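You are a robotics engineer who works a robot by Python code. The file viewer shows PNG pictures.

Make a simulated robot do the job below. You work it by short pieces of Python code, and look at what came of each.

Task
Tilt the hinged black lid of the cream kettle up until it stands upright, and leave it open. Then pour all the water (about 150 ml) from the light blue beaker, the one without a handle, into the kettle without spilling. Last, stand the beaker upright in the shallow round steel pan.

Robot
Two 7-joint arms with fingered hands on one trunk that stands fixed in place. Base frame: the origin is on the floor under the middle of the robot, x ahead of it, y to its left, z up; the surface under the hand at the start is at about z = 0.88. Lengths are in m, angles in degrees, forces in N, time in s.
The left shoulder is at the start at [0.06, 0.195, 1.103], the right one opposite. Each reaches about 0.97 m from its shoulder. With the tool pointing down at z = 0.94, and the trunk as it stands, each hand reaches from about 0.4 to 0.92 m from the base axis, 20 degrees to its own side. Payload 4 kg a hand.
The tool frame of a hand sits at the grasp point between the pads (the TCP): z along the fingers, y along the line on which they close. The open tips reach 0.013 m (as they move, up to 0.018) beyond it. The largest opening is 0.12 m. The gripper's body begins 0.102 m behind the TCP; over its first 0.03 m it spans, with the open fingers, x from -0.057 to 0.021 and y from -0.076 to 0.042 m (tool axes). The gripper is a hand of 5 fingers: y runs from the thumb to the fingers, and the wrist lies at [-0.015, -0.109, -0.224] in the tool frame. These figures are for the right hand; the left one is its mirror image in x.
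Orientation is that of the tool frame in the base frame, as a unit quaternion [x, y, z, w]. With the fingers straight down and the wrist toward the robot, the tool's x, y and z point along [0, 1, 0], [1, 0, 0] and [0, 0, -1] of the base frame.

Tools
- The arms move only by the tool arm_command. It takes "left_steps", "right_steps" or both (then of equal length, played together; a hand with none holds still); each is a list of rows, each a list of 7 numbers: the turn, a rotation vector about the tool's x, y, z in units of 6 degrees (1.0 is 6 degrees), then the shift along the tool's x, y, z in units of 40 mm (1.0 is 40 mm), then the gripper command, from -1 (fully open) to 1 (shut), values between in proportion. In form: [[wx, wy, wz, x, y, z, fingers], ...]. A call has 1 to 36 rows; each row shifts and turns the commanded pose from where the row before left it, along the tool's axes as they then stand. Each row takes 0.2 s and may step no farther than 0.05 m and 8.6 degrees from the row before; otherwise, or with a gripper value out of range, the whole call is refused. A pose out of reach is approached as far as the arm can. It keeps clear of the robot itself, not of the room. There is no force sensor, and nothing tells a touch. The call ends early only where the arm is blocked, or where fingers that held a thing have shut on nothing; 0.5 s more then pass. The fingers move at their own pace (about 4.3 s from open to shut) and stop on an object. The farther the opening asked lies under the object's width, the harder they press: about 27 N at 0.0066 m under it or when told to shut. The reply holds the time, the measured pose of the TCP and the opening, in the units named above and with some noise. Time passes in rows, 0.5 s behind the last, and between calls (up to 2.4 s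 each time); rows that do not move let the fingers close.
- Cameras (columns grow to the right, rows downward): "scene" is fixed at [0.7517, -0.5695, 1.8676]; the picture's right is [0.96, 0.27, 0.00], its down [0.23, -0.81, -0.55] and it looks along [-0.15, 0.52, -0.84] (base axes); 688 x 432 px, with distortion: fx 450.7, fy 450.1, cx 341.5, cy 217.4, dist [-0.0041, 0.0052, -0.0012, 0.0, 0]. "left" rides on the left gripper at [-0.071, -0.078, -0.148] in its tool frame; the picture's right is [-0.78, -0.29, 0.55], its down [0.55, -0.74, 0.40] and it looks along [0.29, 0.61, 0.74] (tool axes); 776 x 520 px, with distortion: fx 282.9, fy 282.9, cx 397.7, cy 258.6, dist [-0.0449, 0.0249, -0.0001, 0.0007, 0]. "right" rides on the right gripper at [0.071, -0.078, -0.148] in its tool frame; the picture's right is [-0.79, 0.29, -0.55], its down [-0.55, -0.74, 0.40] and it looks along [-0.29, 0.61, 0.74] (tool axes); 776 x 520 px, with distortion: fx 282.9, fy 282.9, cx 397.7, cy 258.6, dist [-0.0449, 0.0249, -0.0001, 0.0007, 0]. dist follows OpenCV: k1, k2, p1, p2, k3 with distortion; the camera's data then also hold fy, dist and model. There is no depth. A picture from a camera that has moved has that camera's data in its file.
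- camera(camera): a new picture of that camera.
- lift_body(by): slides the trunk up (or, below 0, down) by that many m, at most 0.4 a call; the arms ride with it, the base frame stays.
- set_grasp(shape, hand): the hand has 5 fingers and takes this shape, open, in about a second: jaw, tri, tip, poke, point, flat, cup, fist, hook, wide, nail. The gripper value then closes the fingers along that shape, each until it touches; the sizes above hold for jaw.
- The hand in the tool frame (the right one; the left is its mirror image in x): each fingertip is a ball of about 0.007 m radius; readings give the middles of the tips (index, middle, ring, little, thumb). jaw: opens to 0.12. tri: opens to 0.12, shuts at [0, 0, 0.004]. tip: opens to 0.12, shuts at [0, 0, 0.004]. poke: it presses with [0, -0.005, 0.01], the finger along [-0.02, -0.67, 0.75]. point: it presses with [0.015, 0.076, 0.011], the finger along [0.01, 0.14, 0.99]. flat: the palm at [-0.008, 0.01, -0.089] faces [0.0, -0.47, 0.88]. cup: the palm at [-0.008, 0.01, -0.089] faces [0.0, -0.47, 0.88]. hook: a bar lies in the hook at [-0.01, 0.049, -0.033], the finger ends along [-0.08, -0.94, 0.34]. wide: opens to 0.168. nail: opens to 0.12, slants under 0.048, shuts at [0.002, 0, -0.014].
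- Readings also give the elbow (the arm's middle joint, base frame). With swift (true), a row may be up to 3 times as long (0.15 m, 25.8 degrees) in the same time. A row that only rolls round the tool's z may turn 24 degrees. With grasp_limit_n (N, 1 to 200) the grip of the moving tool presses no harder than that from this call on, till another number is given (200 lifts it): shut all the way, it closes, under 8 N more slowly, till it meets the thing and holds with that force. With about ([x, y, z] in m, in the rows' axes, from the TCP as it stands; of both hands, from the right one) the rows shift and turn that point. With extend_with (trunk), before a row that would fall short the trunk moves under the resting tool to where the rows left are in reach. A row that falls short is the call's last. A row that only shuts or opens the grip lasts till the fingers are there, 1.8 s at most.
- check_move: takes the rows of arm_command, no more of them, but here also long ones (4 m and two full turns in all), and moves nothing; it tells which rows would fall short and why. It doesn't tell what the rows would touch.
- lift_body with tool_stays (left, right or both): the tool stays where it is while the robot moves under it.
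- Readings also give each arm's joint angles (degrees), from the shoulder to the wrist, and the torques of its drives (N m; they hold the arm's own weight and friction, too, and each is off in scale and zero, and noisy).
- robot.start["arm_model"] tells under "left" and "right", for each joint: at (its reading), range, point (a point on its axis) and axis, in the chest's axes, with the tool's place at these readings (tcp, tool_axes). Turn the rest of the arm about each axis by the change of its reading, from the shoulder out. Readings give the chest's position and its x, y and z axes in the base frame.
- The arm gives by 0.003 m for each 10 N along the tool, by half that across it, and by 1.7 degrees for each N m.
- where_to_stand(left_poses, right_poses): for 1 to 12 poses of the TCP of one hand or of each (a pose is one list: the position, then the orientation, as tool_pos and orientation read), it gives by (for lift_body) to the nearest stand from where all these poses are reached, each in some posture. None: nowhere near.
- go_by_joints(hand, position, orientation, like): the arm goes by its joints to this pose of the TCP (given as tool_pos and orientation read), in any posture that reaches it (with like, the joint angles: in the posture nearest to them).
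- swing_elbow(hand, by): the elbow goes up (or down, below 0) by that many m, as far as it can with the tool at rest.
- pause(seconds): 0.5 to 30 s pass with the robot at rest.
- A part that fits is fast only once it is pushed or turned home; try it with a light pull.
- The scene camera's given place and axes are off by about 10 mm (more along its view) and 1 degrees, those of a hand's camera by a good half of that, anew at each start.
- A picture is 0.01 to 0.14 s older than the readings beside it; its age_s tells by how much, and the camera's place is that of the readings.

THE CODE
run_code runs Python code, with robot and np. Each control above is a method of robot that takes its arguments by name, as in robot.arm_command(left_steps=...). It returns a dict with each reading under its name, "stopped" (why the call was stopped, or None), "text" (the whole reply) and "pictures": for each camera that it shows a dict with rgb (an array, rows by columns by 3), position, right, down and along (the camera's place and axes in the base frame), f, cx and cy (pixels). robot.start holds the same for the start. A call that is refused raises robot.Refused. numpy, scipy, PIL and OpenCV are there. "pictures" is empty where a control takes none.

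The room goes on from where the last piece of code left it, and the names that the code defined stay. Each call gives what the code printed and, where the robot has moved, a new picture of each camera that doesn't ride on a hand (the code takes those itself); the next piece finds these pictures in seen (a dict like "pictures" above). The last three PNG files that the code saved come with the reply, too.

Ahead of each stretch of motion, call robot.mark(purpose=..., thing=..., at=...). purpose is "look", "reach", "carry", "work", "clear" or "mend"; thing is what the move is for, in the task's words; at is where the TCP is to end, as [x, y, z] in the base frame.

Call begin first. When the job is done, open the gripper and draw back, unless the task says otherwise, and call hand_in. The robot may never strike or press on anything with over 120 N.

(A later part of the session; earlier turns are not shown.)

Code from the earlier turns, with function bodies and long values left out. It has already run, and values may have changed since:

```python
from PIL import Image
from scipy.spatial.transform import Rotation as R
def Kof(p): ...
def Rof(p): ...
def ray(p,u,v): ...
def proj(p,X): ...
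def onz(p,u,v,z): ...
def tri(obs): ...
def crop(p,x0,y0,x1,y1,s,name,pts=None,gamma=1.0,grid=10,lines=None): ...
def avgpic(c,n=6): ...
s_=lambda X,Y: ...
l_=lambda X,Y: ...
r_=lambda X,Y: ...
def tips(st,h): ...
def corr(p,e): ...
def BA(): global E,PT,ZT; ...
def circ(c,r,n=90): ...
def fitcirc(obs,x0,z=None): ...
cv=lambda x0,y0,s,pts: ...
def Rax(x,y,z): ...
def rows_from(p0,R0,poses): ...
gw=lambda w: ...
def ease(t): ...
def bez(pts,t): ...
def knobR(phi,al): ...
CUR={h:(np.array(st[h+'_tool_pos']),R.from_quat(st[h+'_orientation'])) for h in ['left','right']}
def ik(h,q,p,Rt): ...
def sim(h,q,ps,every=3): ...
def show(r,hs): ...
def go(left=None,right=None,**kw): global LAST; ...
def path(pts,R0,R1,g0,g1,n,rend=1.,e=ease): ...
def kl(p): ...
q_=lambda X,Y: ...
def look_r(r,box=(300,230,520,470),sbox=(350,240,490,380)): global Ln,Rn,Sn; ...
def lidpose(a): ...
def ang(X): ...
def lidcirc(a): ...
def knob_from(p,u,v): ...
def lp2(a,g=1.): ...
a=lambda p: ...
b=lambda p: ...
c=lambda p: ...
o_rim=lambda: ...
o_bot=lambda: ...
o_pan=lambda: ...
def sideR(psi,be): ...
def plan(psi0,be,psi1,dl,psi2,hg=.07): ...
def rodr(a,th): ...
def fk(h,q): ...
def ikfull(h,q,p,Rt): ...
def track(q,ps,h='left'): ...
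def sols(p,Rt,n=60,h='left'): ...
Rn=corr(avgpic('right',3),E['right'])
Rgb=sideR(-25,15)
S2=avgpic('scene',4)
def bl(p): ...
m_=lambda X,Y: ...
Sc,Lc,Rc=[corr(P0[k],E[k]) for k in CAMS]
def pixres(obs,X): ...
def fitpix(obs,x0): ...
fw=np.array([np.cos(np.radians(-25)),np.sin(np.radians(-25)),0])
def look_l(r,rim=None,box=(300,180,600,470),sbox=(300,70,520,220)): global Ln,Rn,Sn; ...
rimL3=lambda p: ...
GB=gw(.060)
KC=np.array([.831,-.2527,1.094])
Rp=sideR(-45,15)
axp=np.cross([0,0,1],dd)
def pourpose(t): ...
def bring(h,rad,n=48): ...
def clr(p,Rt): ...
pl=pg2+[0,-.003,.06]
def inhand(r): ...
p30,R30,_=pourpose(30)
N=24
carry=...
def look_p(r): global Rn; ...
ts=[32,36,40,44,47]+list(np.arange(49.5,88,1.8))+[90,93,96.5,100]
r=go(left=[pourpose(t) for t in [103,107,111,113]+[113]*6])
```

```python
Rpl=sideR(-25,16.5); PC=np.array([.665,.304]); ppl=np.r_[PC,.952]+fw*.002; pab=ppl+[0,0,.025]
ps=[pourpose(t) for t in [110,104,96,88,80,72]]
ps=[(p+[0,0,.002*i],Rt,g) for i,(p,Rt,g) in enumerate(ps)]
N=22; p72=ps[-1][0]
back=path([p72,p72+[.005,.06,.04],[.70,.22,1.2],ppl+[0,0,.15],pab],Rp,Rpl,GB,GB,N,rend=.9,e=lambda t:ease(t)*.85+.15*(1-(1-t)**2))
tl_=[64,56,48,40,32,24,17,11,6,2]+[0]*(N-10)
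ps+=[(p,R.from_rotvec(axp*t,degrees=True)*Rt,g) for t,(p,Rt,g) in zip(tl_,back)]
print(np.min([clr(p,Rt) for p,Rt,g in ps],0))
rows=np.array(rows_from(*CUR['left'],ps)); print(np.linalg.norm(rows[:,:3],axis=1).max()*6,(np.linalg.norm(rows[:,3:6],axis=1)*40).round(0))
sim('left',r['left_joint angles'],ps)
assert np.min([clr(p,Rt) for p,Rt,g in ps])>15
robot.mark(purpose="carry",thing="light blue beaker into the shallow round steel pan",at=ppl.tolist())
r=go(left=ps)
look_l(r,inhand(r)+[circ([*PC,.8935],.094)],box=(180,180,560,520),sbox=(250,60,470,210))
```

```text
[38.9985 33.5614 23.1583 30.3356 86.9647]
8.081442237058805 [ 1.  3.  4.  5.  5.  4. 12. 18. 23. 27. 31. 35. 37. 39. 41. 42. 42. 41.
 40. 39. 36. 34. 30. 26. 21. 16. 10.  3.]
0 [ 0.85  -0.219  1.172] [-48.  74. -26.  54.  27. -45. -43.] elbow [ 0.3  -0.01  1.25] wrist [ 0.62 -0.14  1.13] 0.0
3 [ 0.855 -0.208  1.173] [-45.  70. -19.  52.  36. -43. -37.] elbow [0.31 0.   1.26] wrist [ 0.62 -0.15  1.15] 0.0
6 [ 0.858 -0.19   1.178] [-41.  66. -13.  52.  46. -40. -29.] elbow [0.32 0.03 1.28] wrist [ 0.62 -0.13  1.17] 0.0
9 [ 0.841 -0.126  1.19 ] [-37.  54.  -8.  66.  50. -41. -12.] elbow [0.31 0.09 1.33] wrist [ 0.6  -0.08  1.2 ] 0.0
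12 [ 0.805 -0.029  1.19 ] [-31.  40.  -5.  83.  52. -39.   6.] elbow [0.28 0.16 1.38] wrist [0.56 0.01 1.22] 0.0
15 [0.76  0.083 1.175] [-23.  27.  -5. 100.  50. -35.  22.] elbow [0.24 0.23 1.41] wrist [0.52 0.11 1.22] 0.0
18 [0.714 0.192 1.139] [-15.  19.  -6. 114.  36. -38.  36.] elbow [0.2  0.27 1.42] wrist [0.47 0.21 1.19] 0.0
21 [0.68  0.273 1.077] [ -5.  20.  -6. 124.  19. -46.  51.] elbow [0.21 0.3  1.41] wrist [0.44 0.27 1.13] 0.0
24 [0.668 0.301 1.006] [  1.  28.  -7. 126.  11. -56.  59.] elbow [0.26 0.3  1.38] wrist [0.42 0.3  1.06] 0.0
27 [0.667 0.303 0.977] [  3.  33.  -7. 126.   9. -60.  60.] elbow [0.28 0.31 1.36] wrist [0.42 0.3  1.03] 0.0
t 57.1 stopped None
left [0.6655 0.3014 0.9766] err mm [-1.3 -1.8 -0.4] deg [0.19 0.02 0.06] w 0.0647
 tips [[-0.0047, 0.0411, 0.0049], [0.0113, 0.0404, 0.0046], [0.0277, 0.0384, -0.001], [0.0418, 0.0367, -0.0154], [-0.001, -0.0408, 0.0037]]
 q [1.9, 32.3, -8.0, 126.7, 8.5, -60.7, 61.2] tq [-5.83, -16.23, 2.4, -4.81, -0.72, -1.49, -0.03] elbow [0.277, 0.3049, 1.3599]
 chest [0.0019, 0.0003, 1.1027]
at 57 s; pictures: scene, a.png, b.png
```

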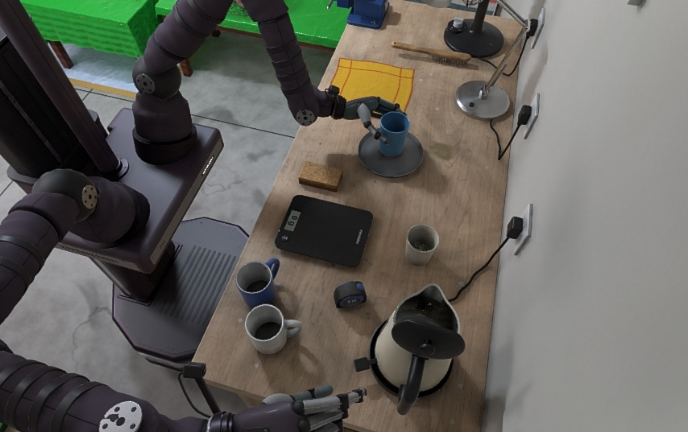

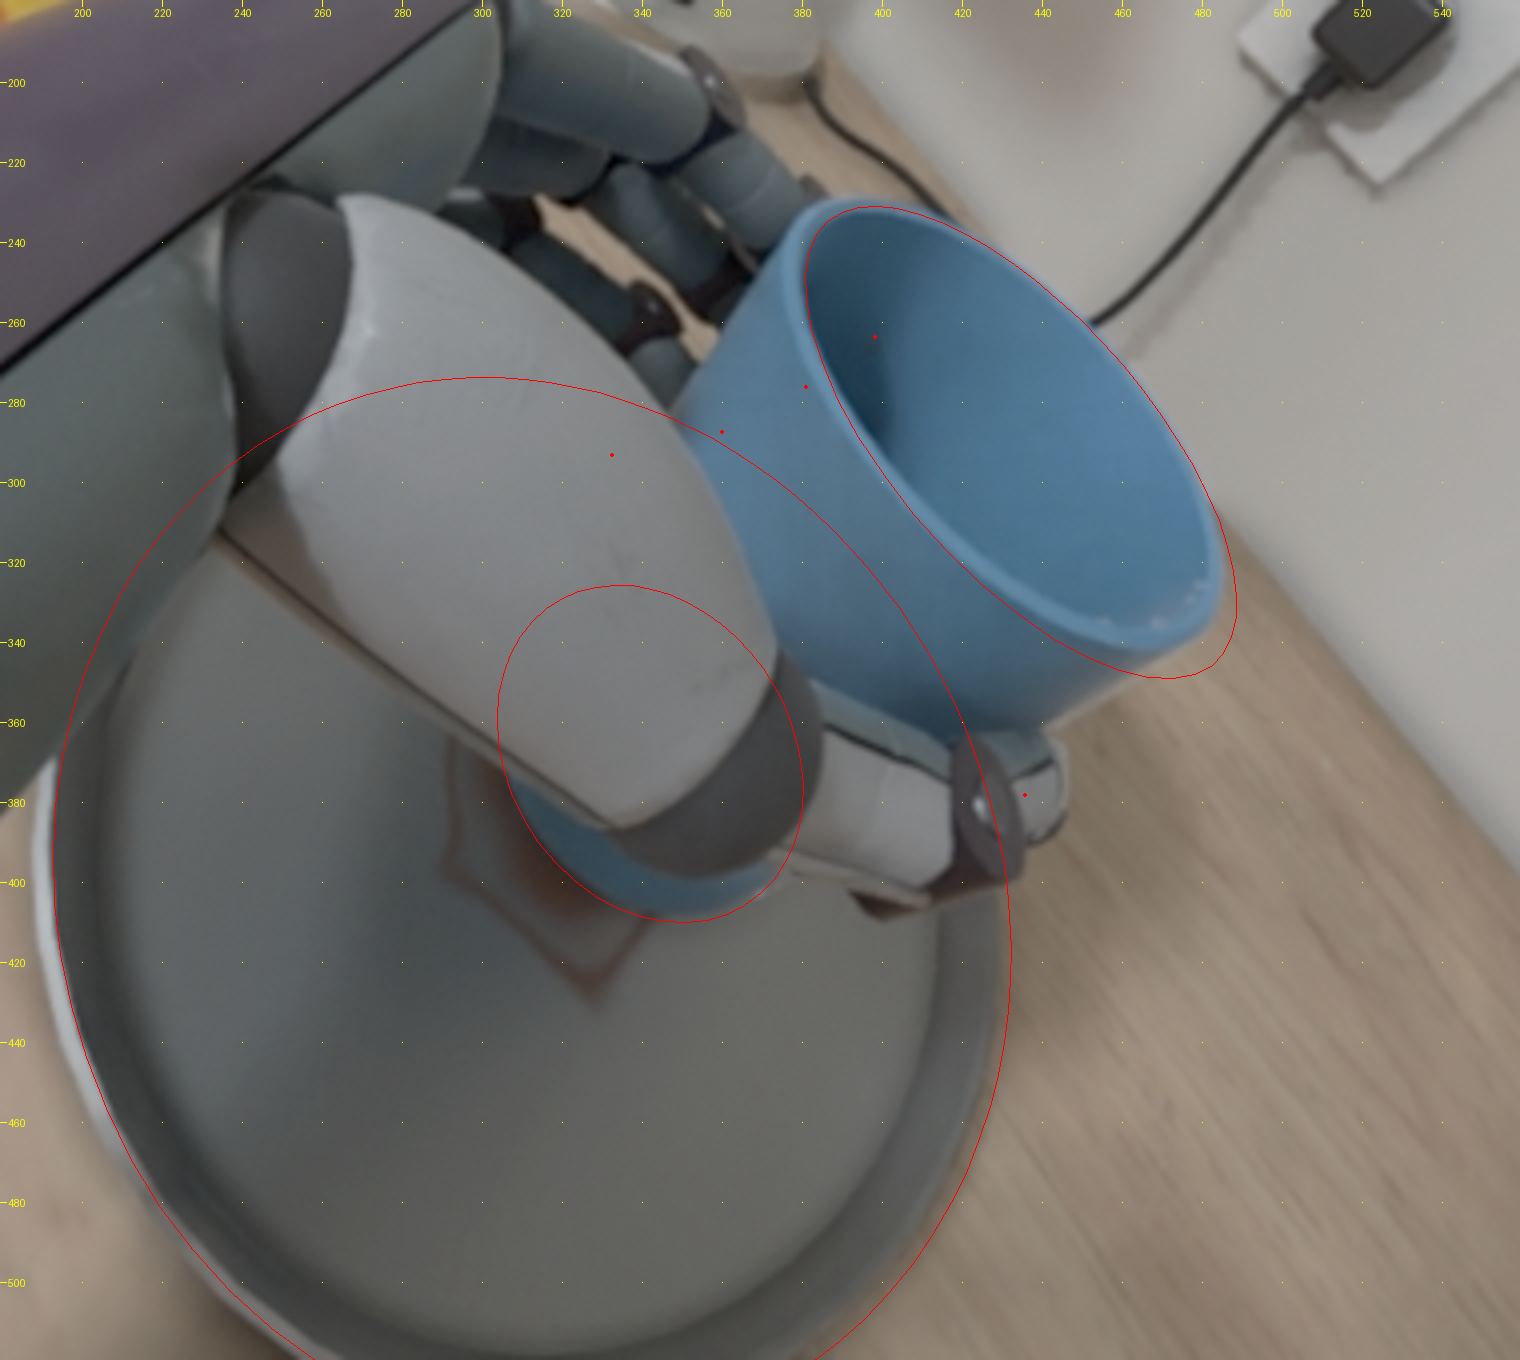

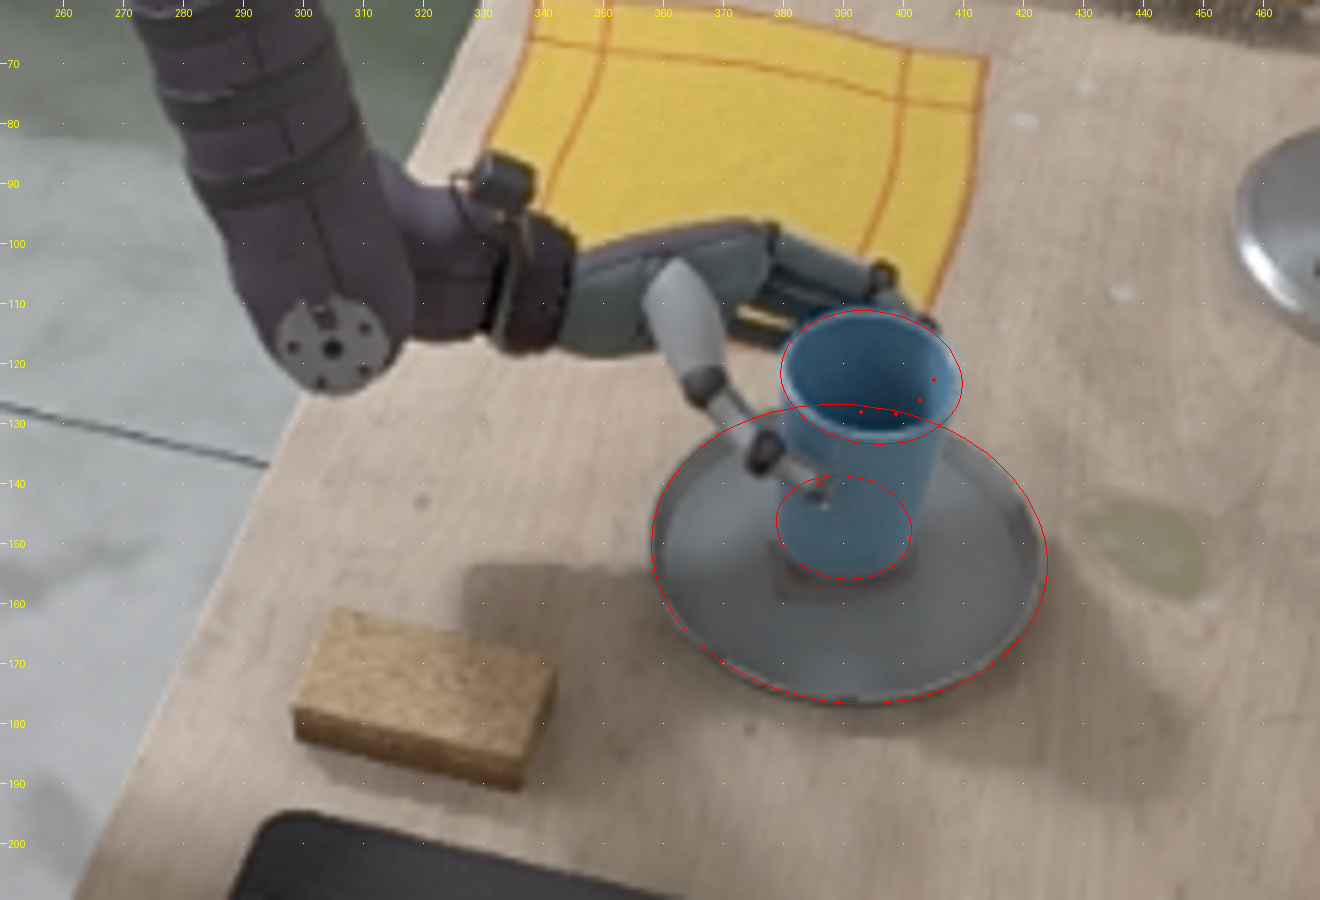

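```python
Rpl2=sideR(-25,15.7); ppl[2]=.951
r=go(left=path([pab,ppl],Rpl,Rpl2,GB,GB,6))
look_l(r,None,box=(180,180,560,520),sbox=(250,60,470,210))
```

```text
t 58.7 stopped None
left [0.6642 0.3033 0.9532] err mm [-2.6  0.1  2.2] deg [-0.05 -0.13  0.36] w 0.0649
 tips [[-0.0067, 0.0411, 0.0052], [0.0107, 0.0416, 0.0052], [0.0277, 0.0384, -0.001], [0.0418, 0.0367, -0.0154], [-0.0024, -0.0396, 0.0046]]
 q [3.7, 36.6, -7.3, 125.9, 7.2, -64.9, 63.1] tq [-4.77, -14.26, 2.1, -3.91, -0.36, -0.69, -0.11] elbow [0.2995, 0.302, 1.3399]
 chest [0.0016, 0.0001, 1.1028]
at 59 s; pictures: scene, a.png, b.png
```

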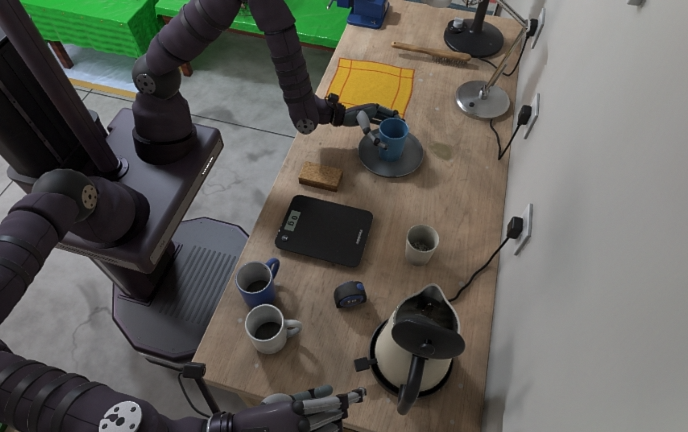

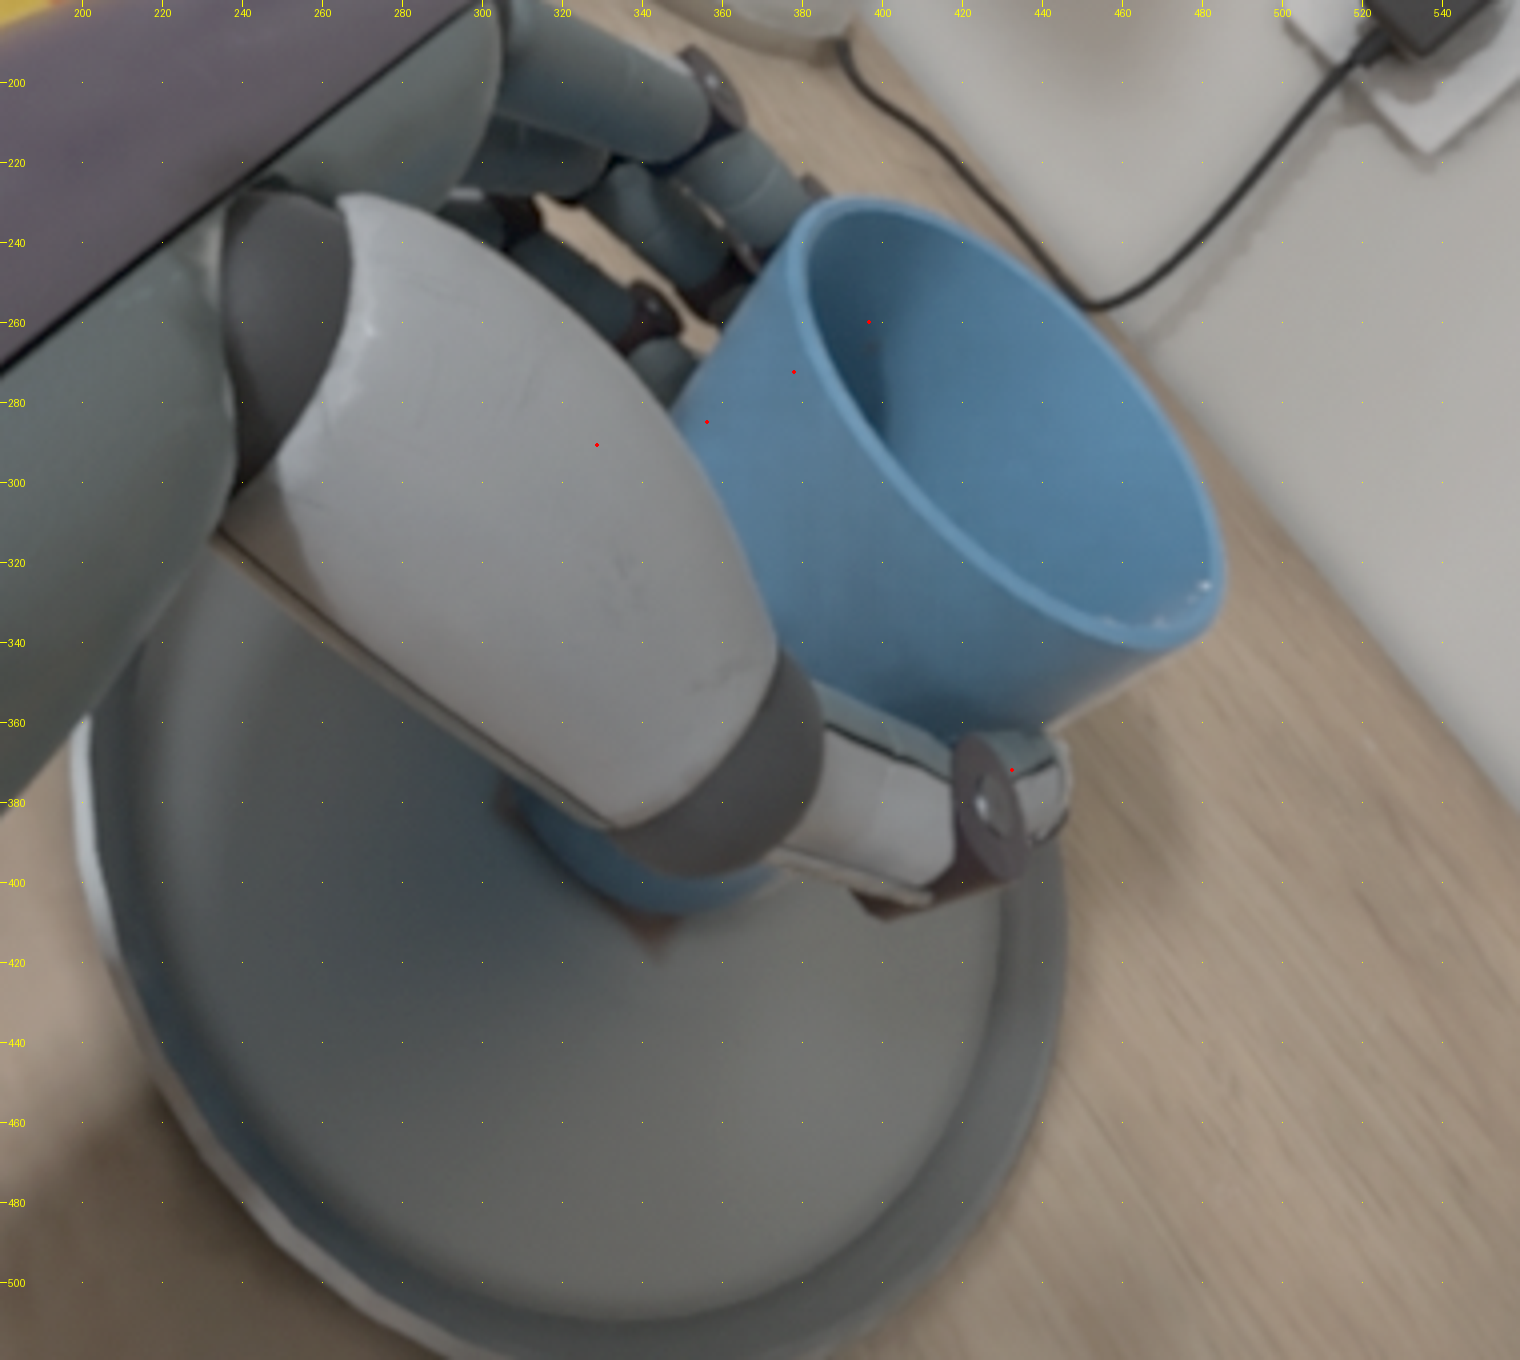

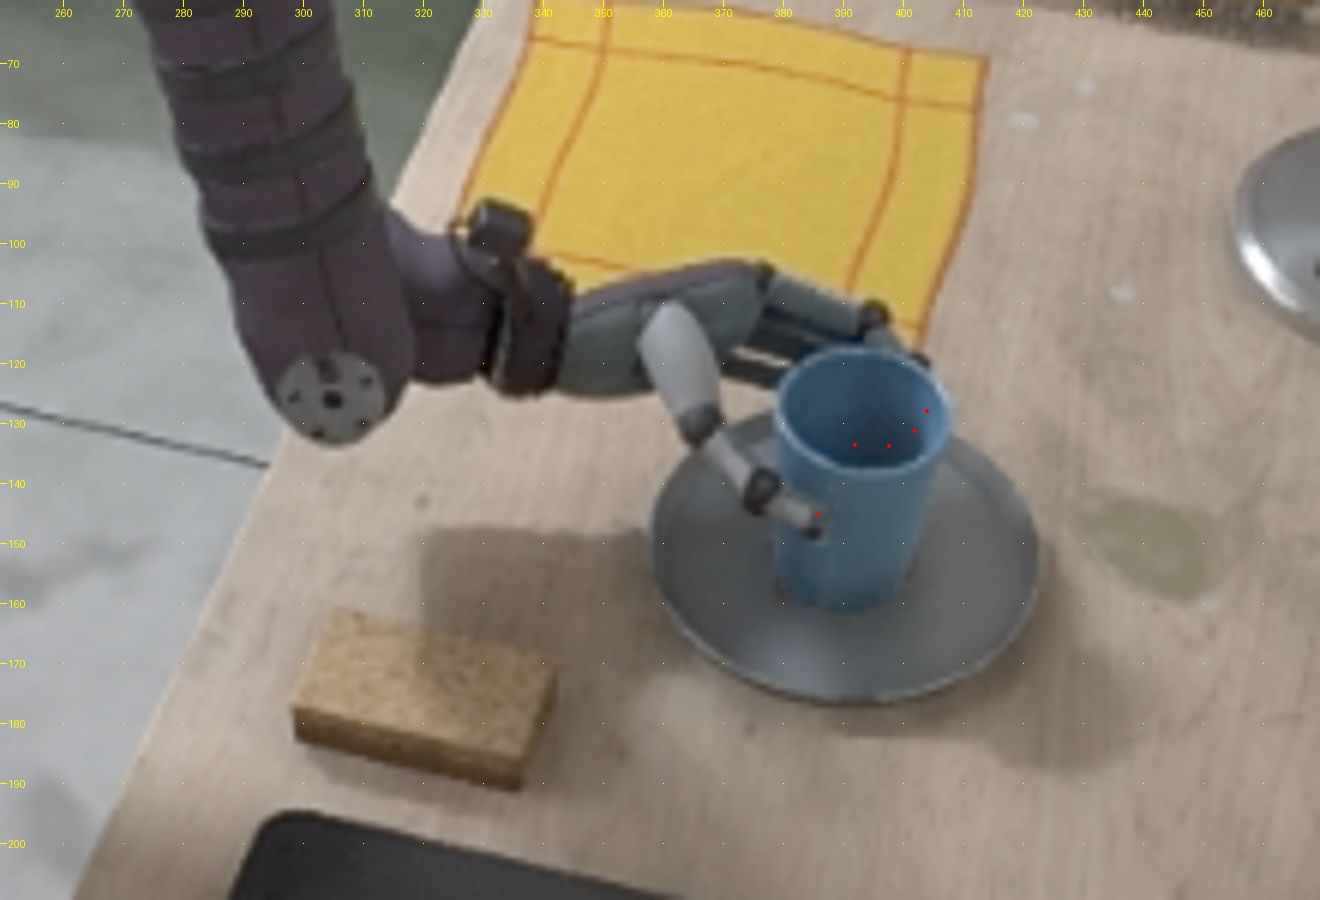

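```python
pend=ppl-fw*.05+[0,0,.17]; pr=ppl+[-.001,0,.001]
robot.mark(purpose="clear",thing="light blue beaker",at=pend.tolist())
ps=[(pr,Rpl2,gw(.105))]+path([pr,pr-fw*.035+[0,0,.03],pend],Rpl2,Rpl2,-1,-1,9)
sim('left',r['left_joint angles'],ps)
r=go(left=ps)
Sf=corr(avgpic('scene',6),E['scene']); Lf=corr(avgpic('left',3),E['left']); Rf=corr(avgpic('right',3),E['right'])
crop(Sf,0,0,688,432,2,'a.png',gamma=.7,grid=100)
Image.fromarray(np.hstack([Lf['rgb'],Rf['rgb']])).save('b.png')
A_=np.hstack([Sc['rgb'][200:430,330:510],S2['rgb'][200:430,330:510],Sf['rgb'][200:430,330:510]])
Image.fromarray(((A_/255)**.65*255).astype(np.uint8)).resize((540*3,230*3),Image.BICUBIC).save('c.png')
print('lid',knob_from(Rf,316.5,309),ang(tri([(Rf,316.5,309),(Sf,426.3,348.7)])[0])[0]-15.97)
print(r['right_tool_pos'],r['right_width'],r['right_joint torques'],r['right_elbow'])
```

```text
0 [0.666 0.303 0.952] [  4.  37.  -7. 125.   7. -65.  63.] elbow [0.3  0.3  1.34] wrist [0.42 0.3  1.  ] 0.0
3 [0.644 0.313 0.991] [  3.  29.  -8. 130.   7. -61.  62.] elbow [0.26 0.31 1.37] wrist [0.4  0.31 1.04] 0.0
6 [0.627 0.322 1.075] [ -1.  13. -10. 133.  11. -49.  57.] elbow [0.18 0.31 1.42] wrist [0.38 0.32 1.12] 0.0
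9 [0.621 0.324 1.121] [ -4.   6. -10. 132.  16. -41.  51.] elbow [0.13 0.32 1.43] wrist [0.38 0.32 1.17] 0.0
t 61.4 stopped None
left [0.62   0.3254 1.1222] err mm [-1.5  1.1  1.2] deg [-0.1   0.14  0.12] w 0.1111
 tips [[-0.0053, 0.0675, 0.0044], [0.0114, 0.0671, 0.0048], [0.0273, 0.0683, 0.0005], [0.043, 0.0686, -0.0179], [-0.0006, -0.0671, 0.0013]]
 q [-2.8, 4.4, -8.8, 132.2, 16.2, -40.1, 50.3] tq [-4.22, -10.22, 3.69, -7.36, -0.98, -1.15, -0.11] elbow [0.1247, 0.3183, 1.4294]
 chest [0.0012, -0.0018, 1.1023]
lid (array([ 0.8303, -0.325 ,  1.1747]), np.float64(81.44768487108993), np.float64(0.07903859499153502)) 82.5923064002284
[0.7227, -0.4305, 1.2041] 0.0586 [-6.02, -23.63, 11.33, -2.26, 0.35, -0.37, 0.01] [0.1618, -0.5133, 1.2248]
at 64 s; pictures: scene, a.png, b.png, c.png
```

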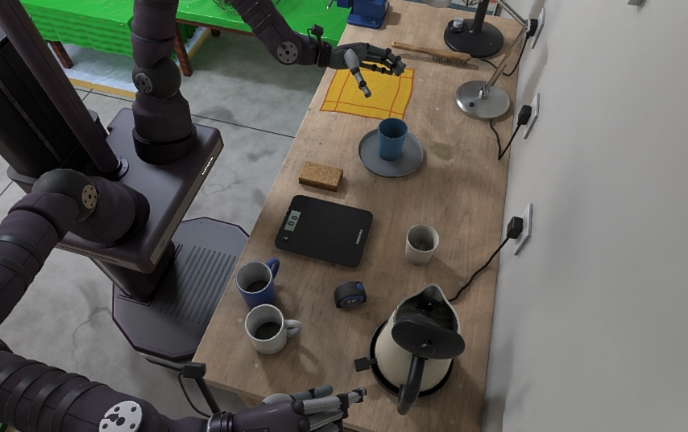

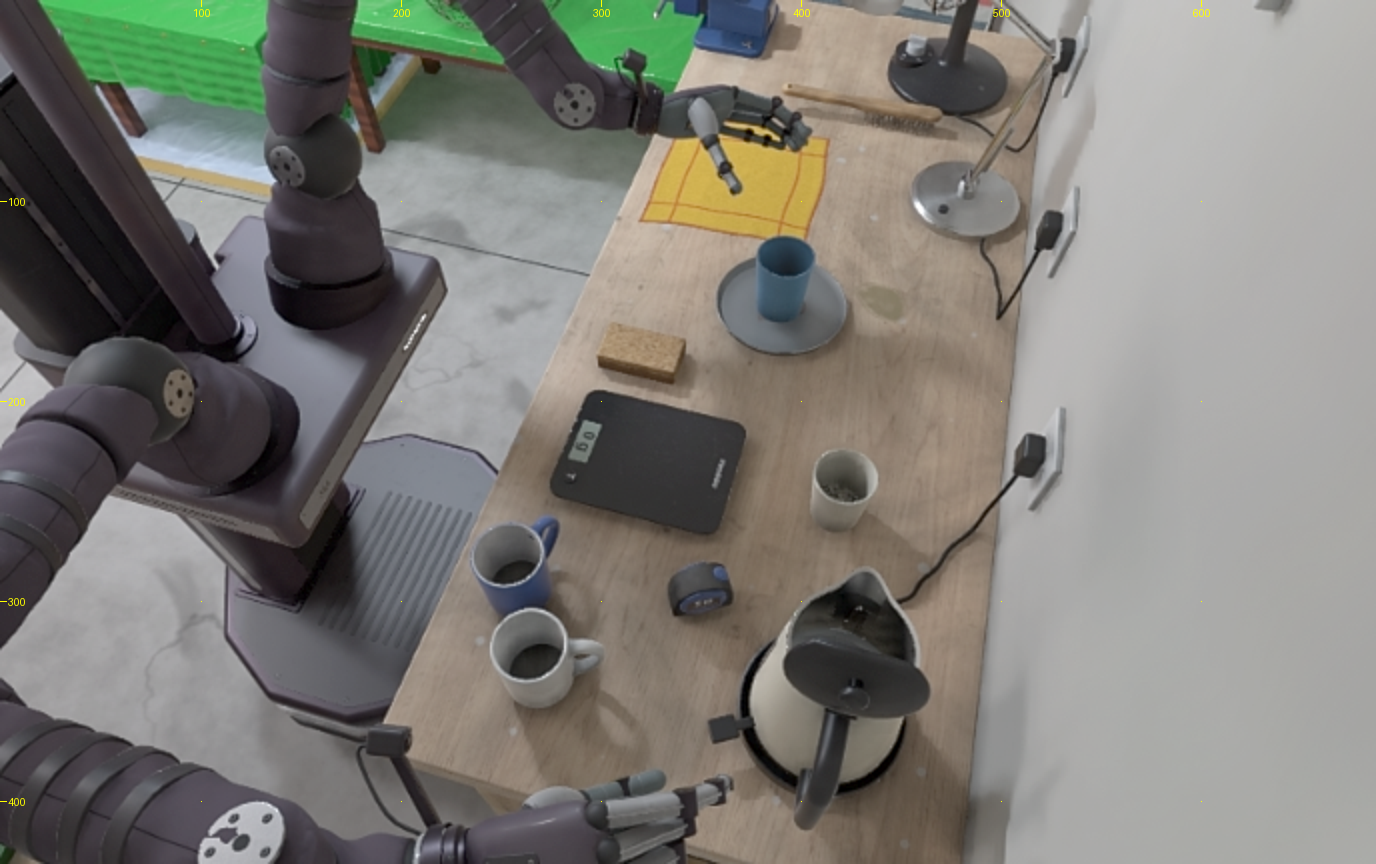

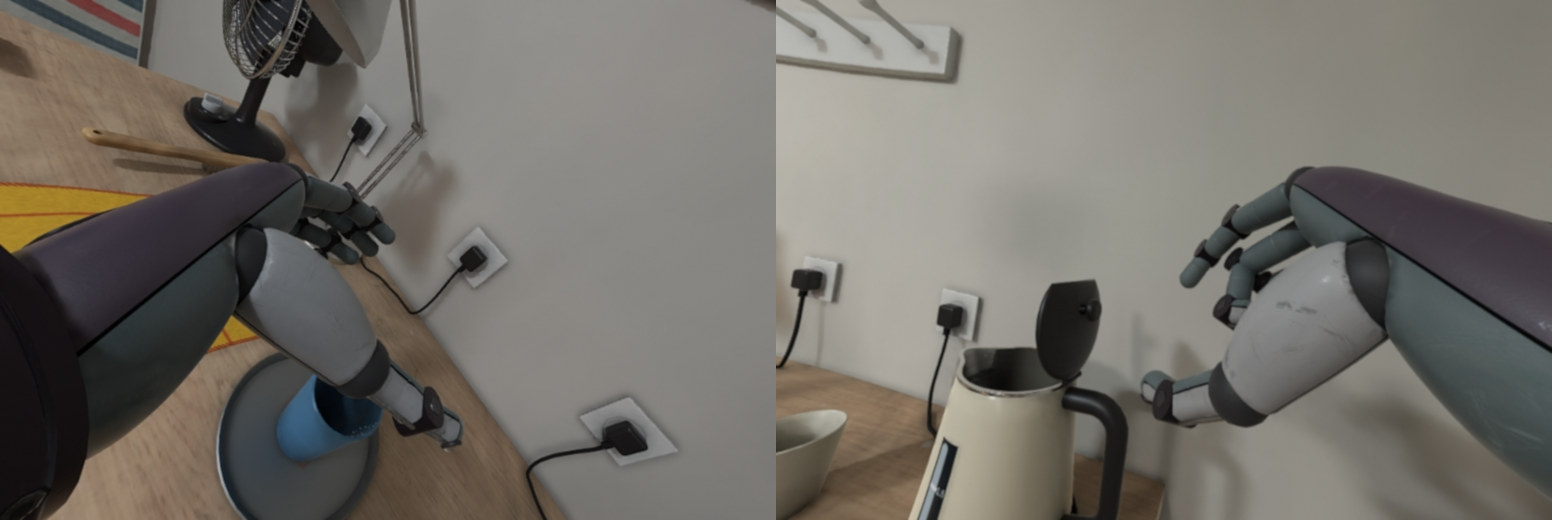

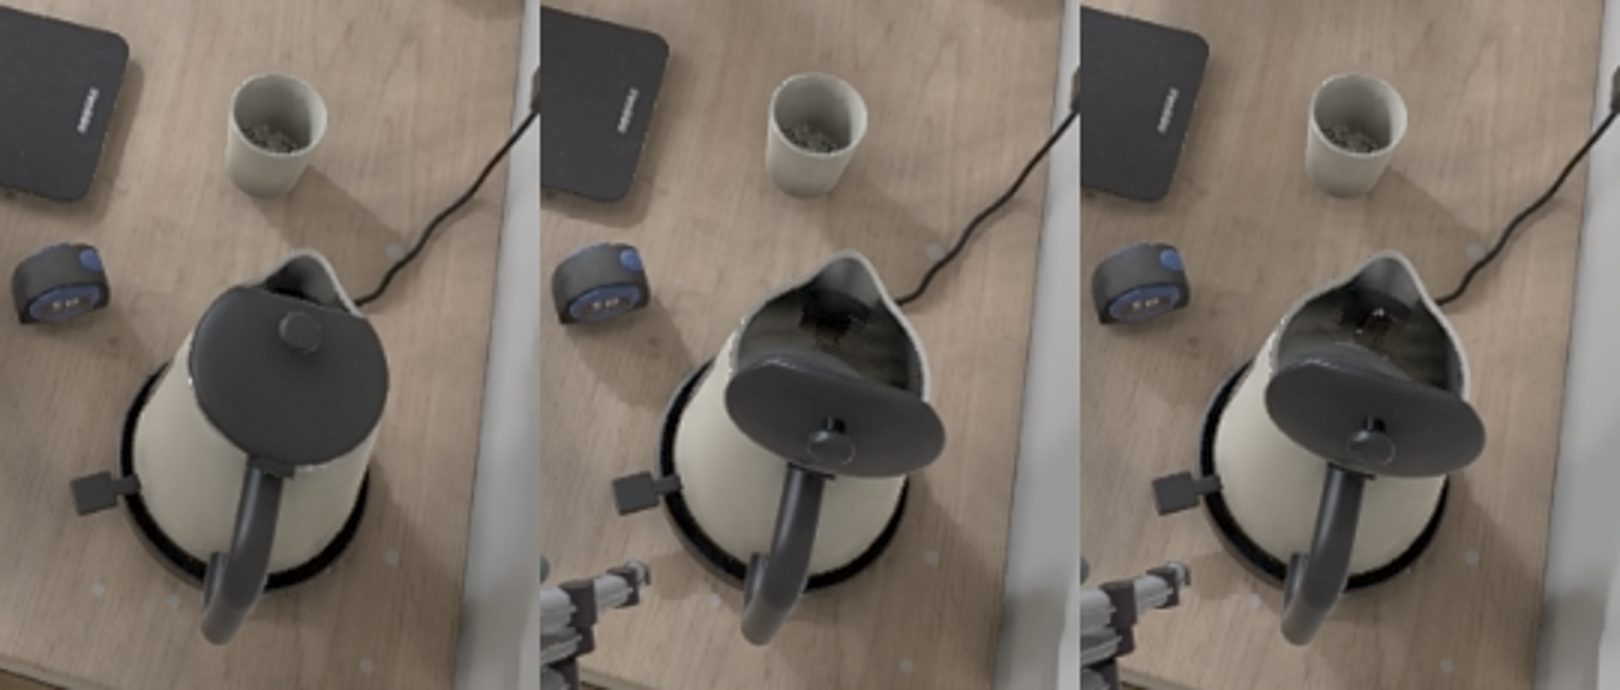

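Request:
hand_in()

```text
Handed in.
```

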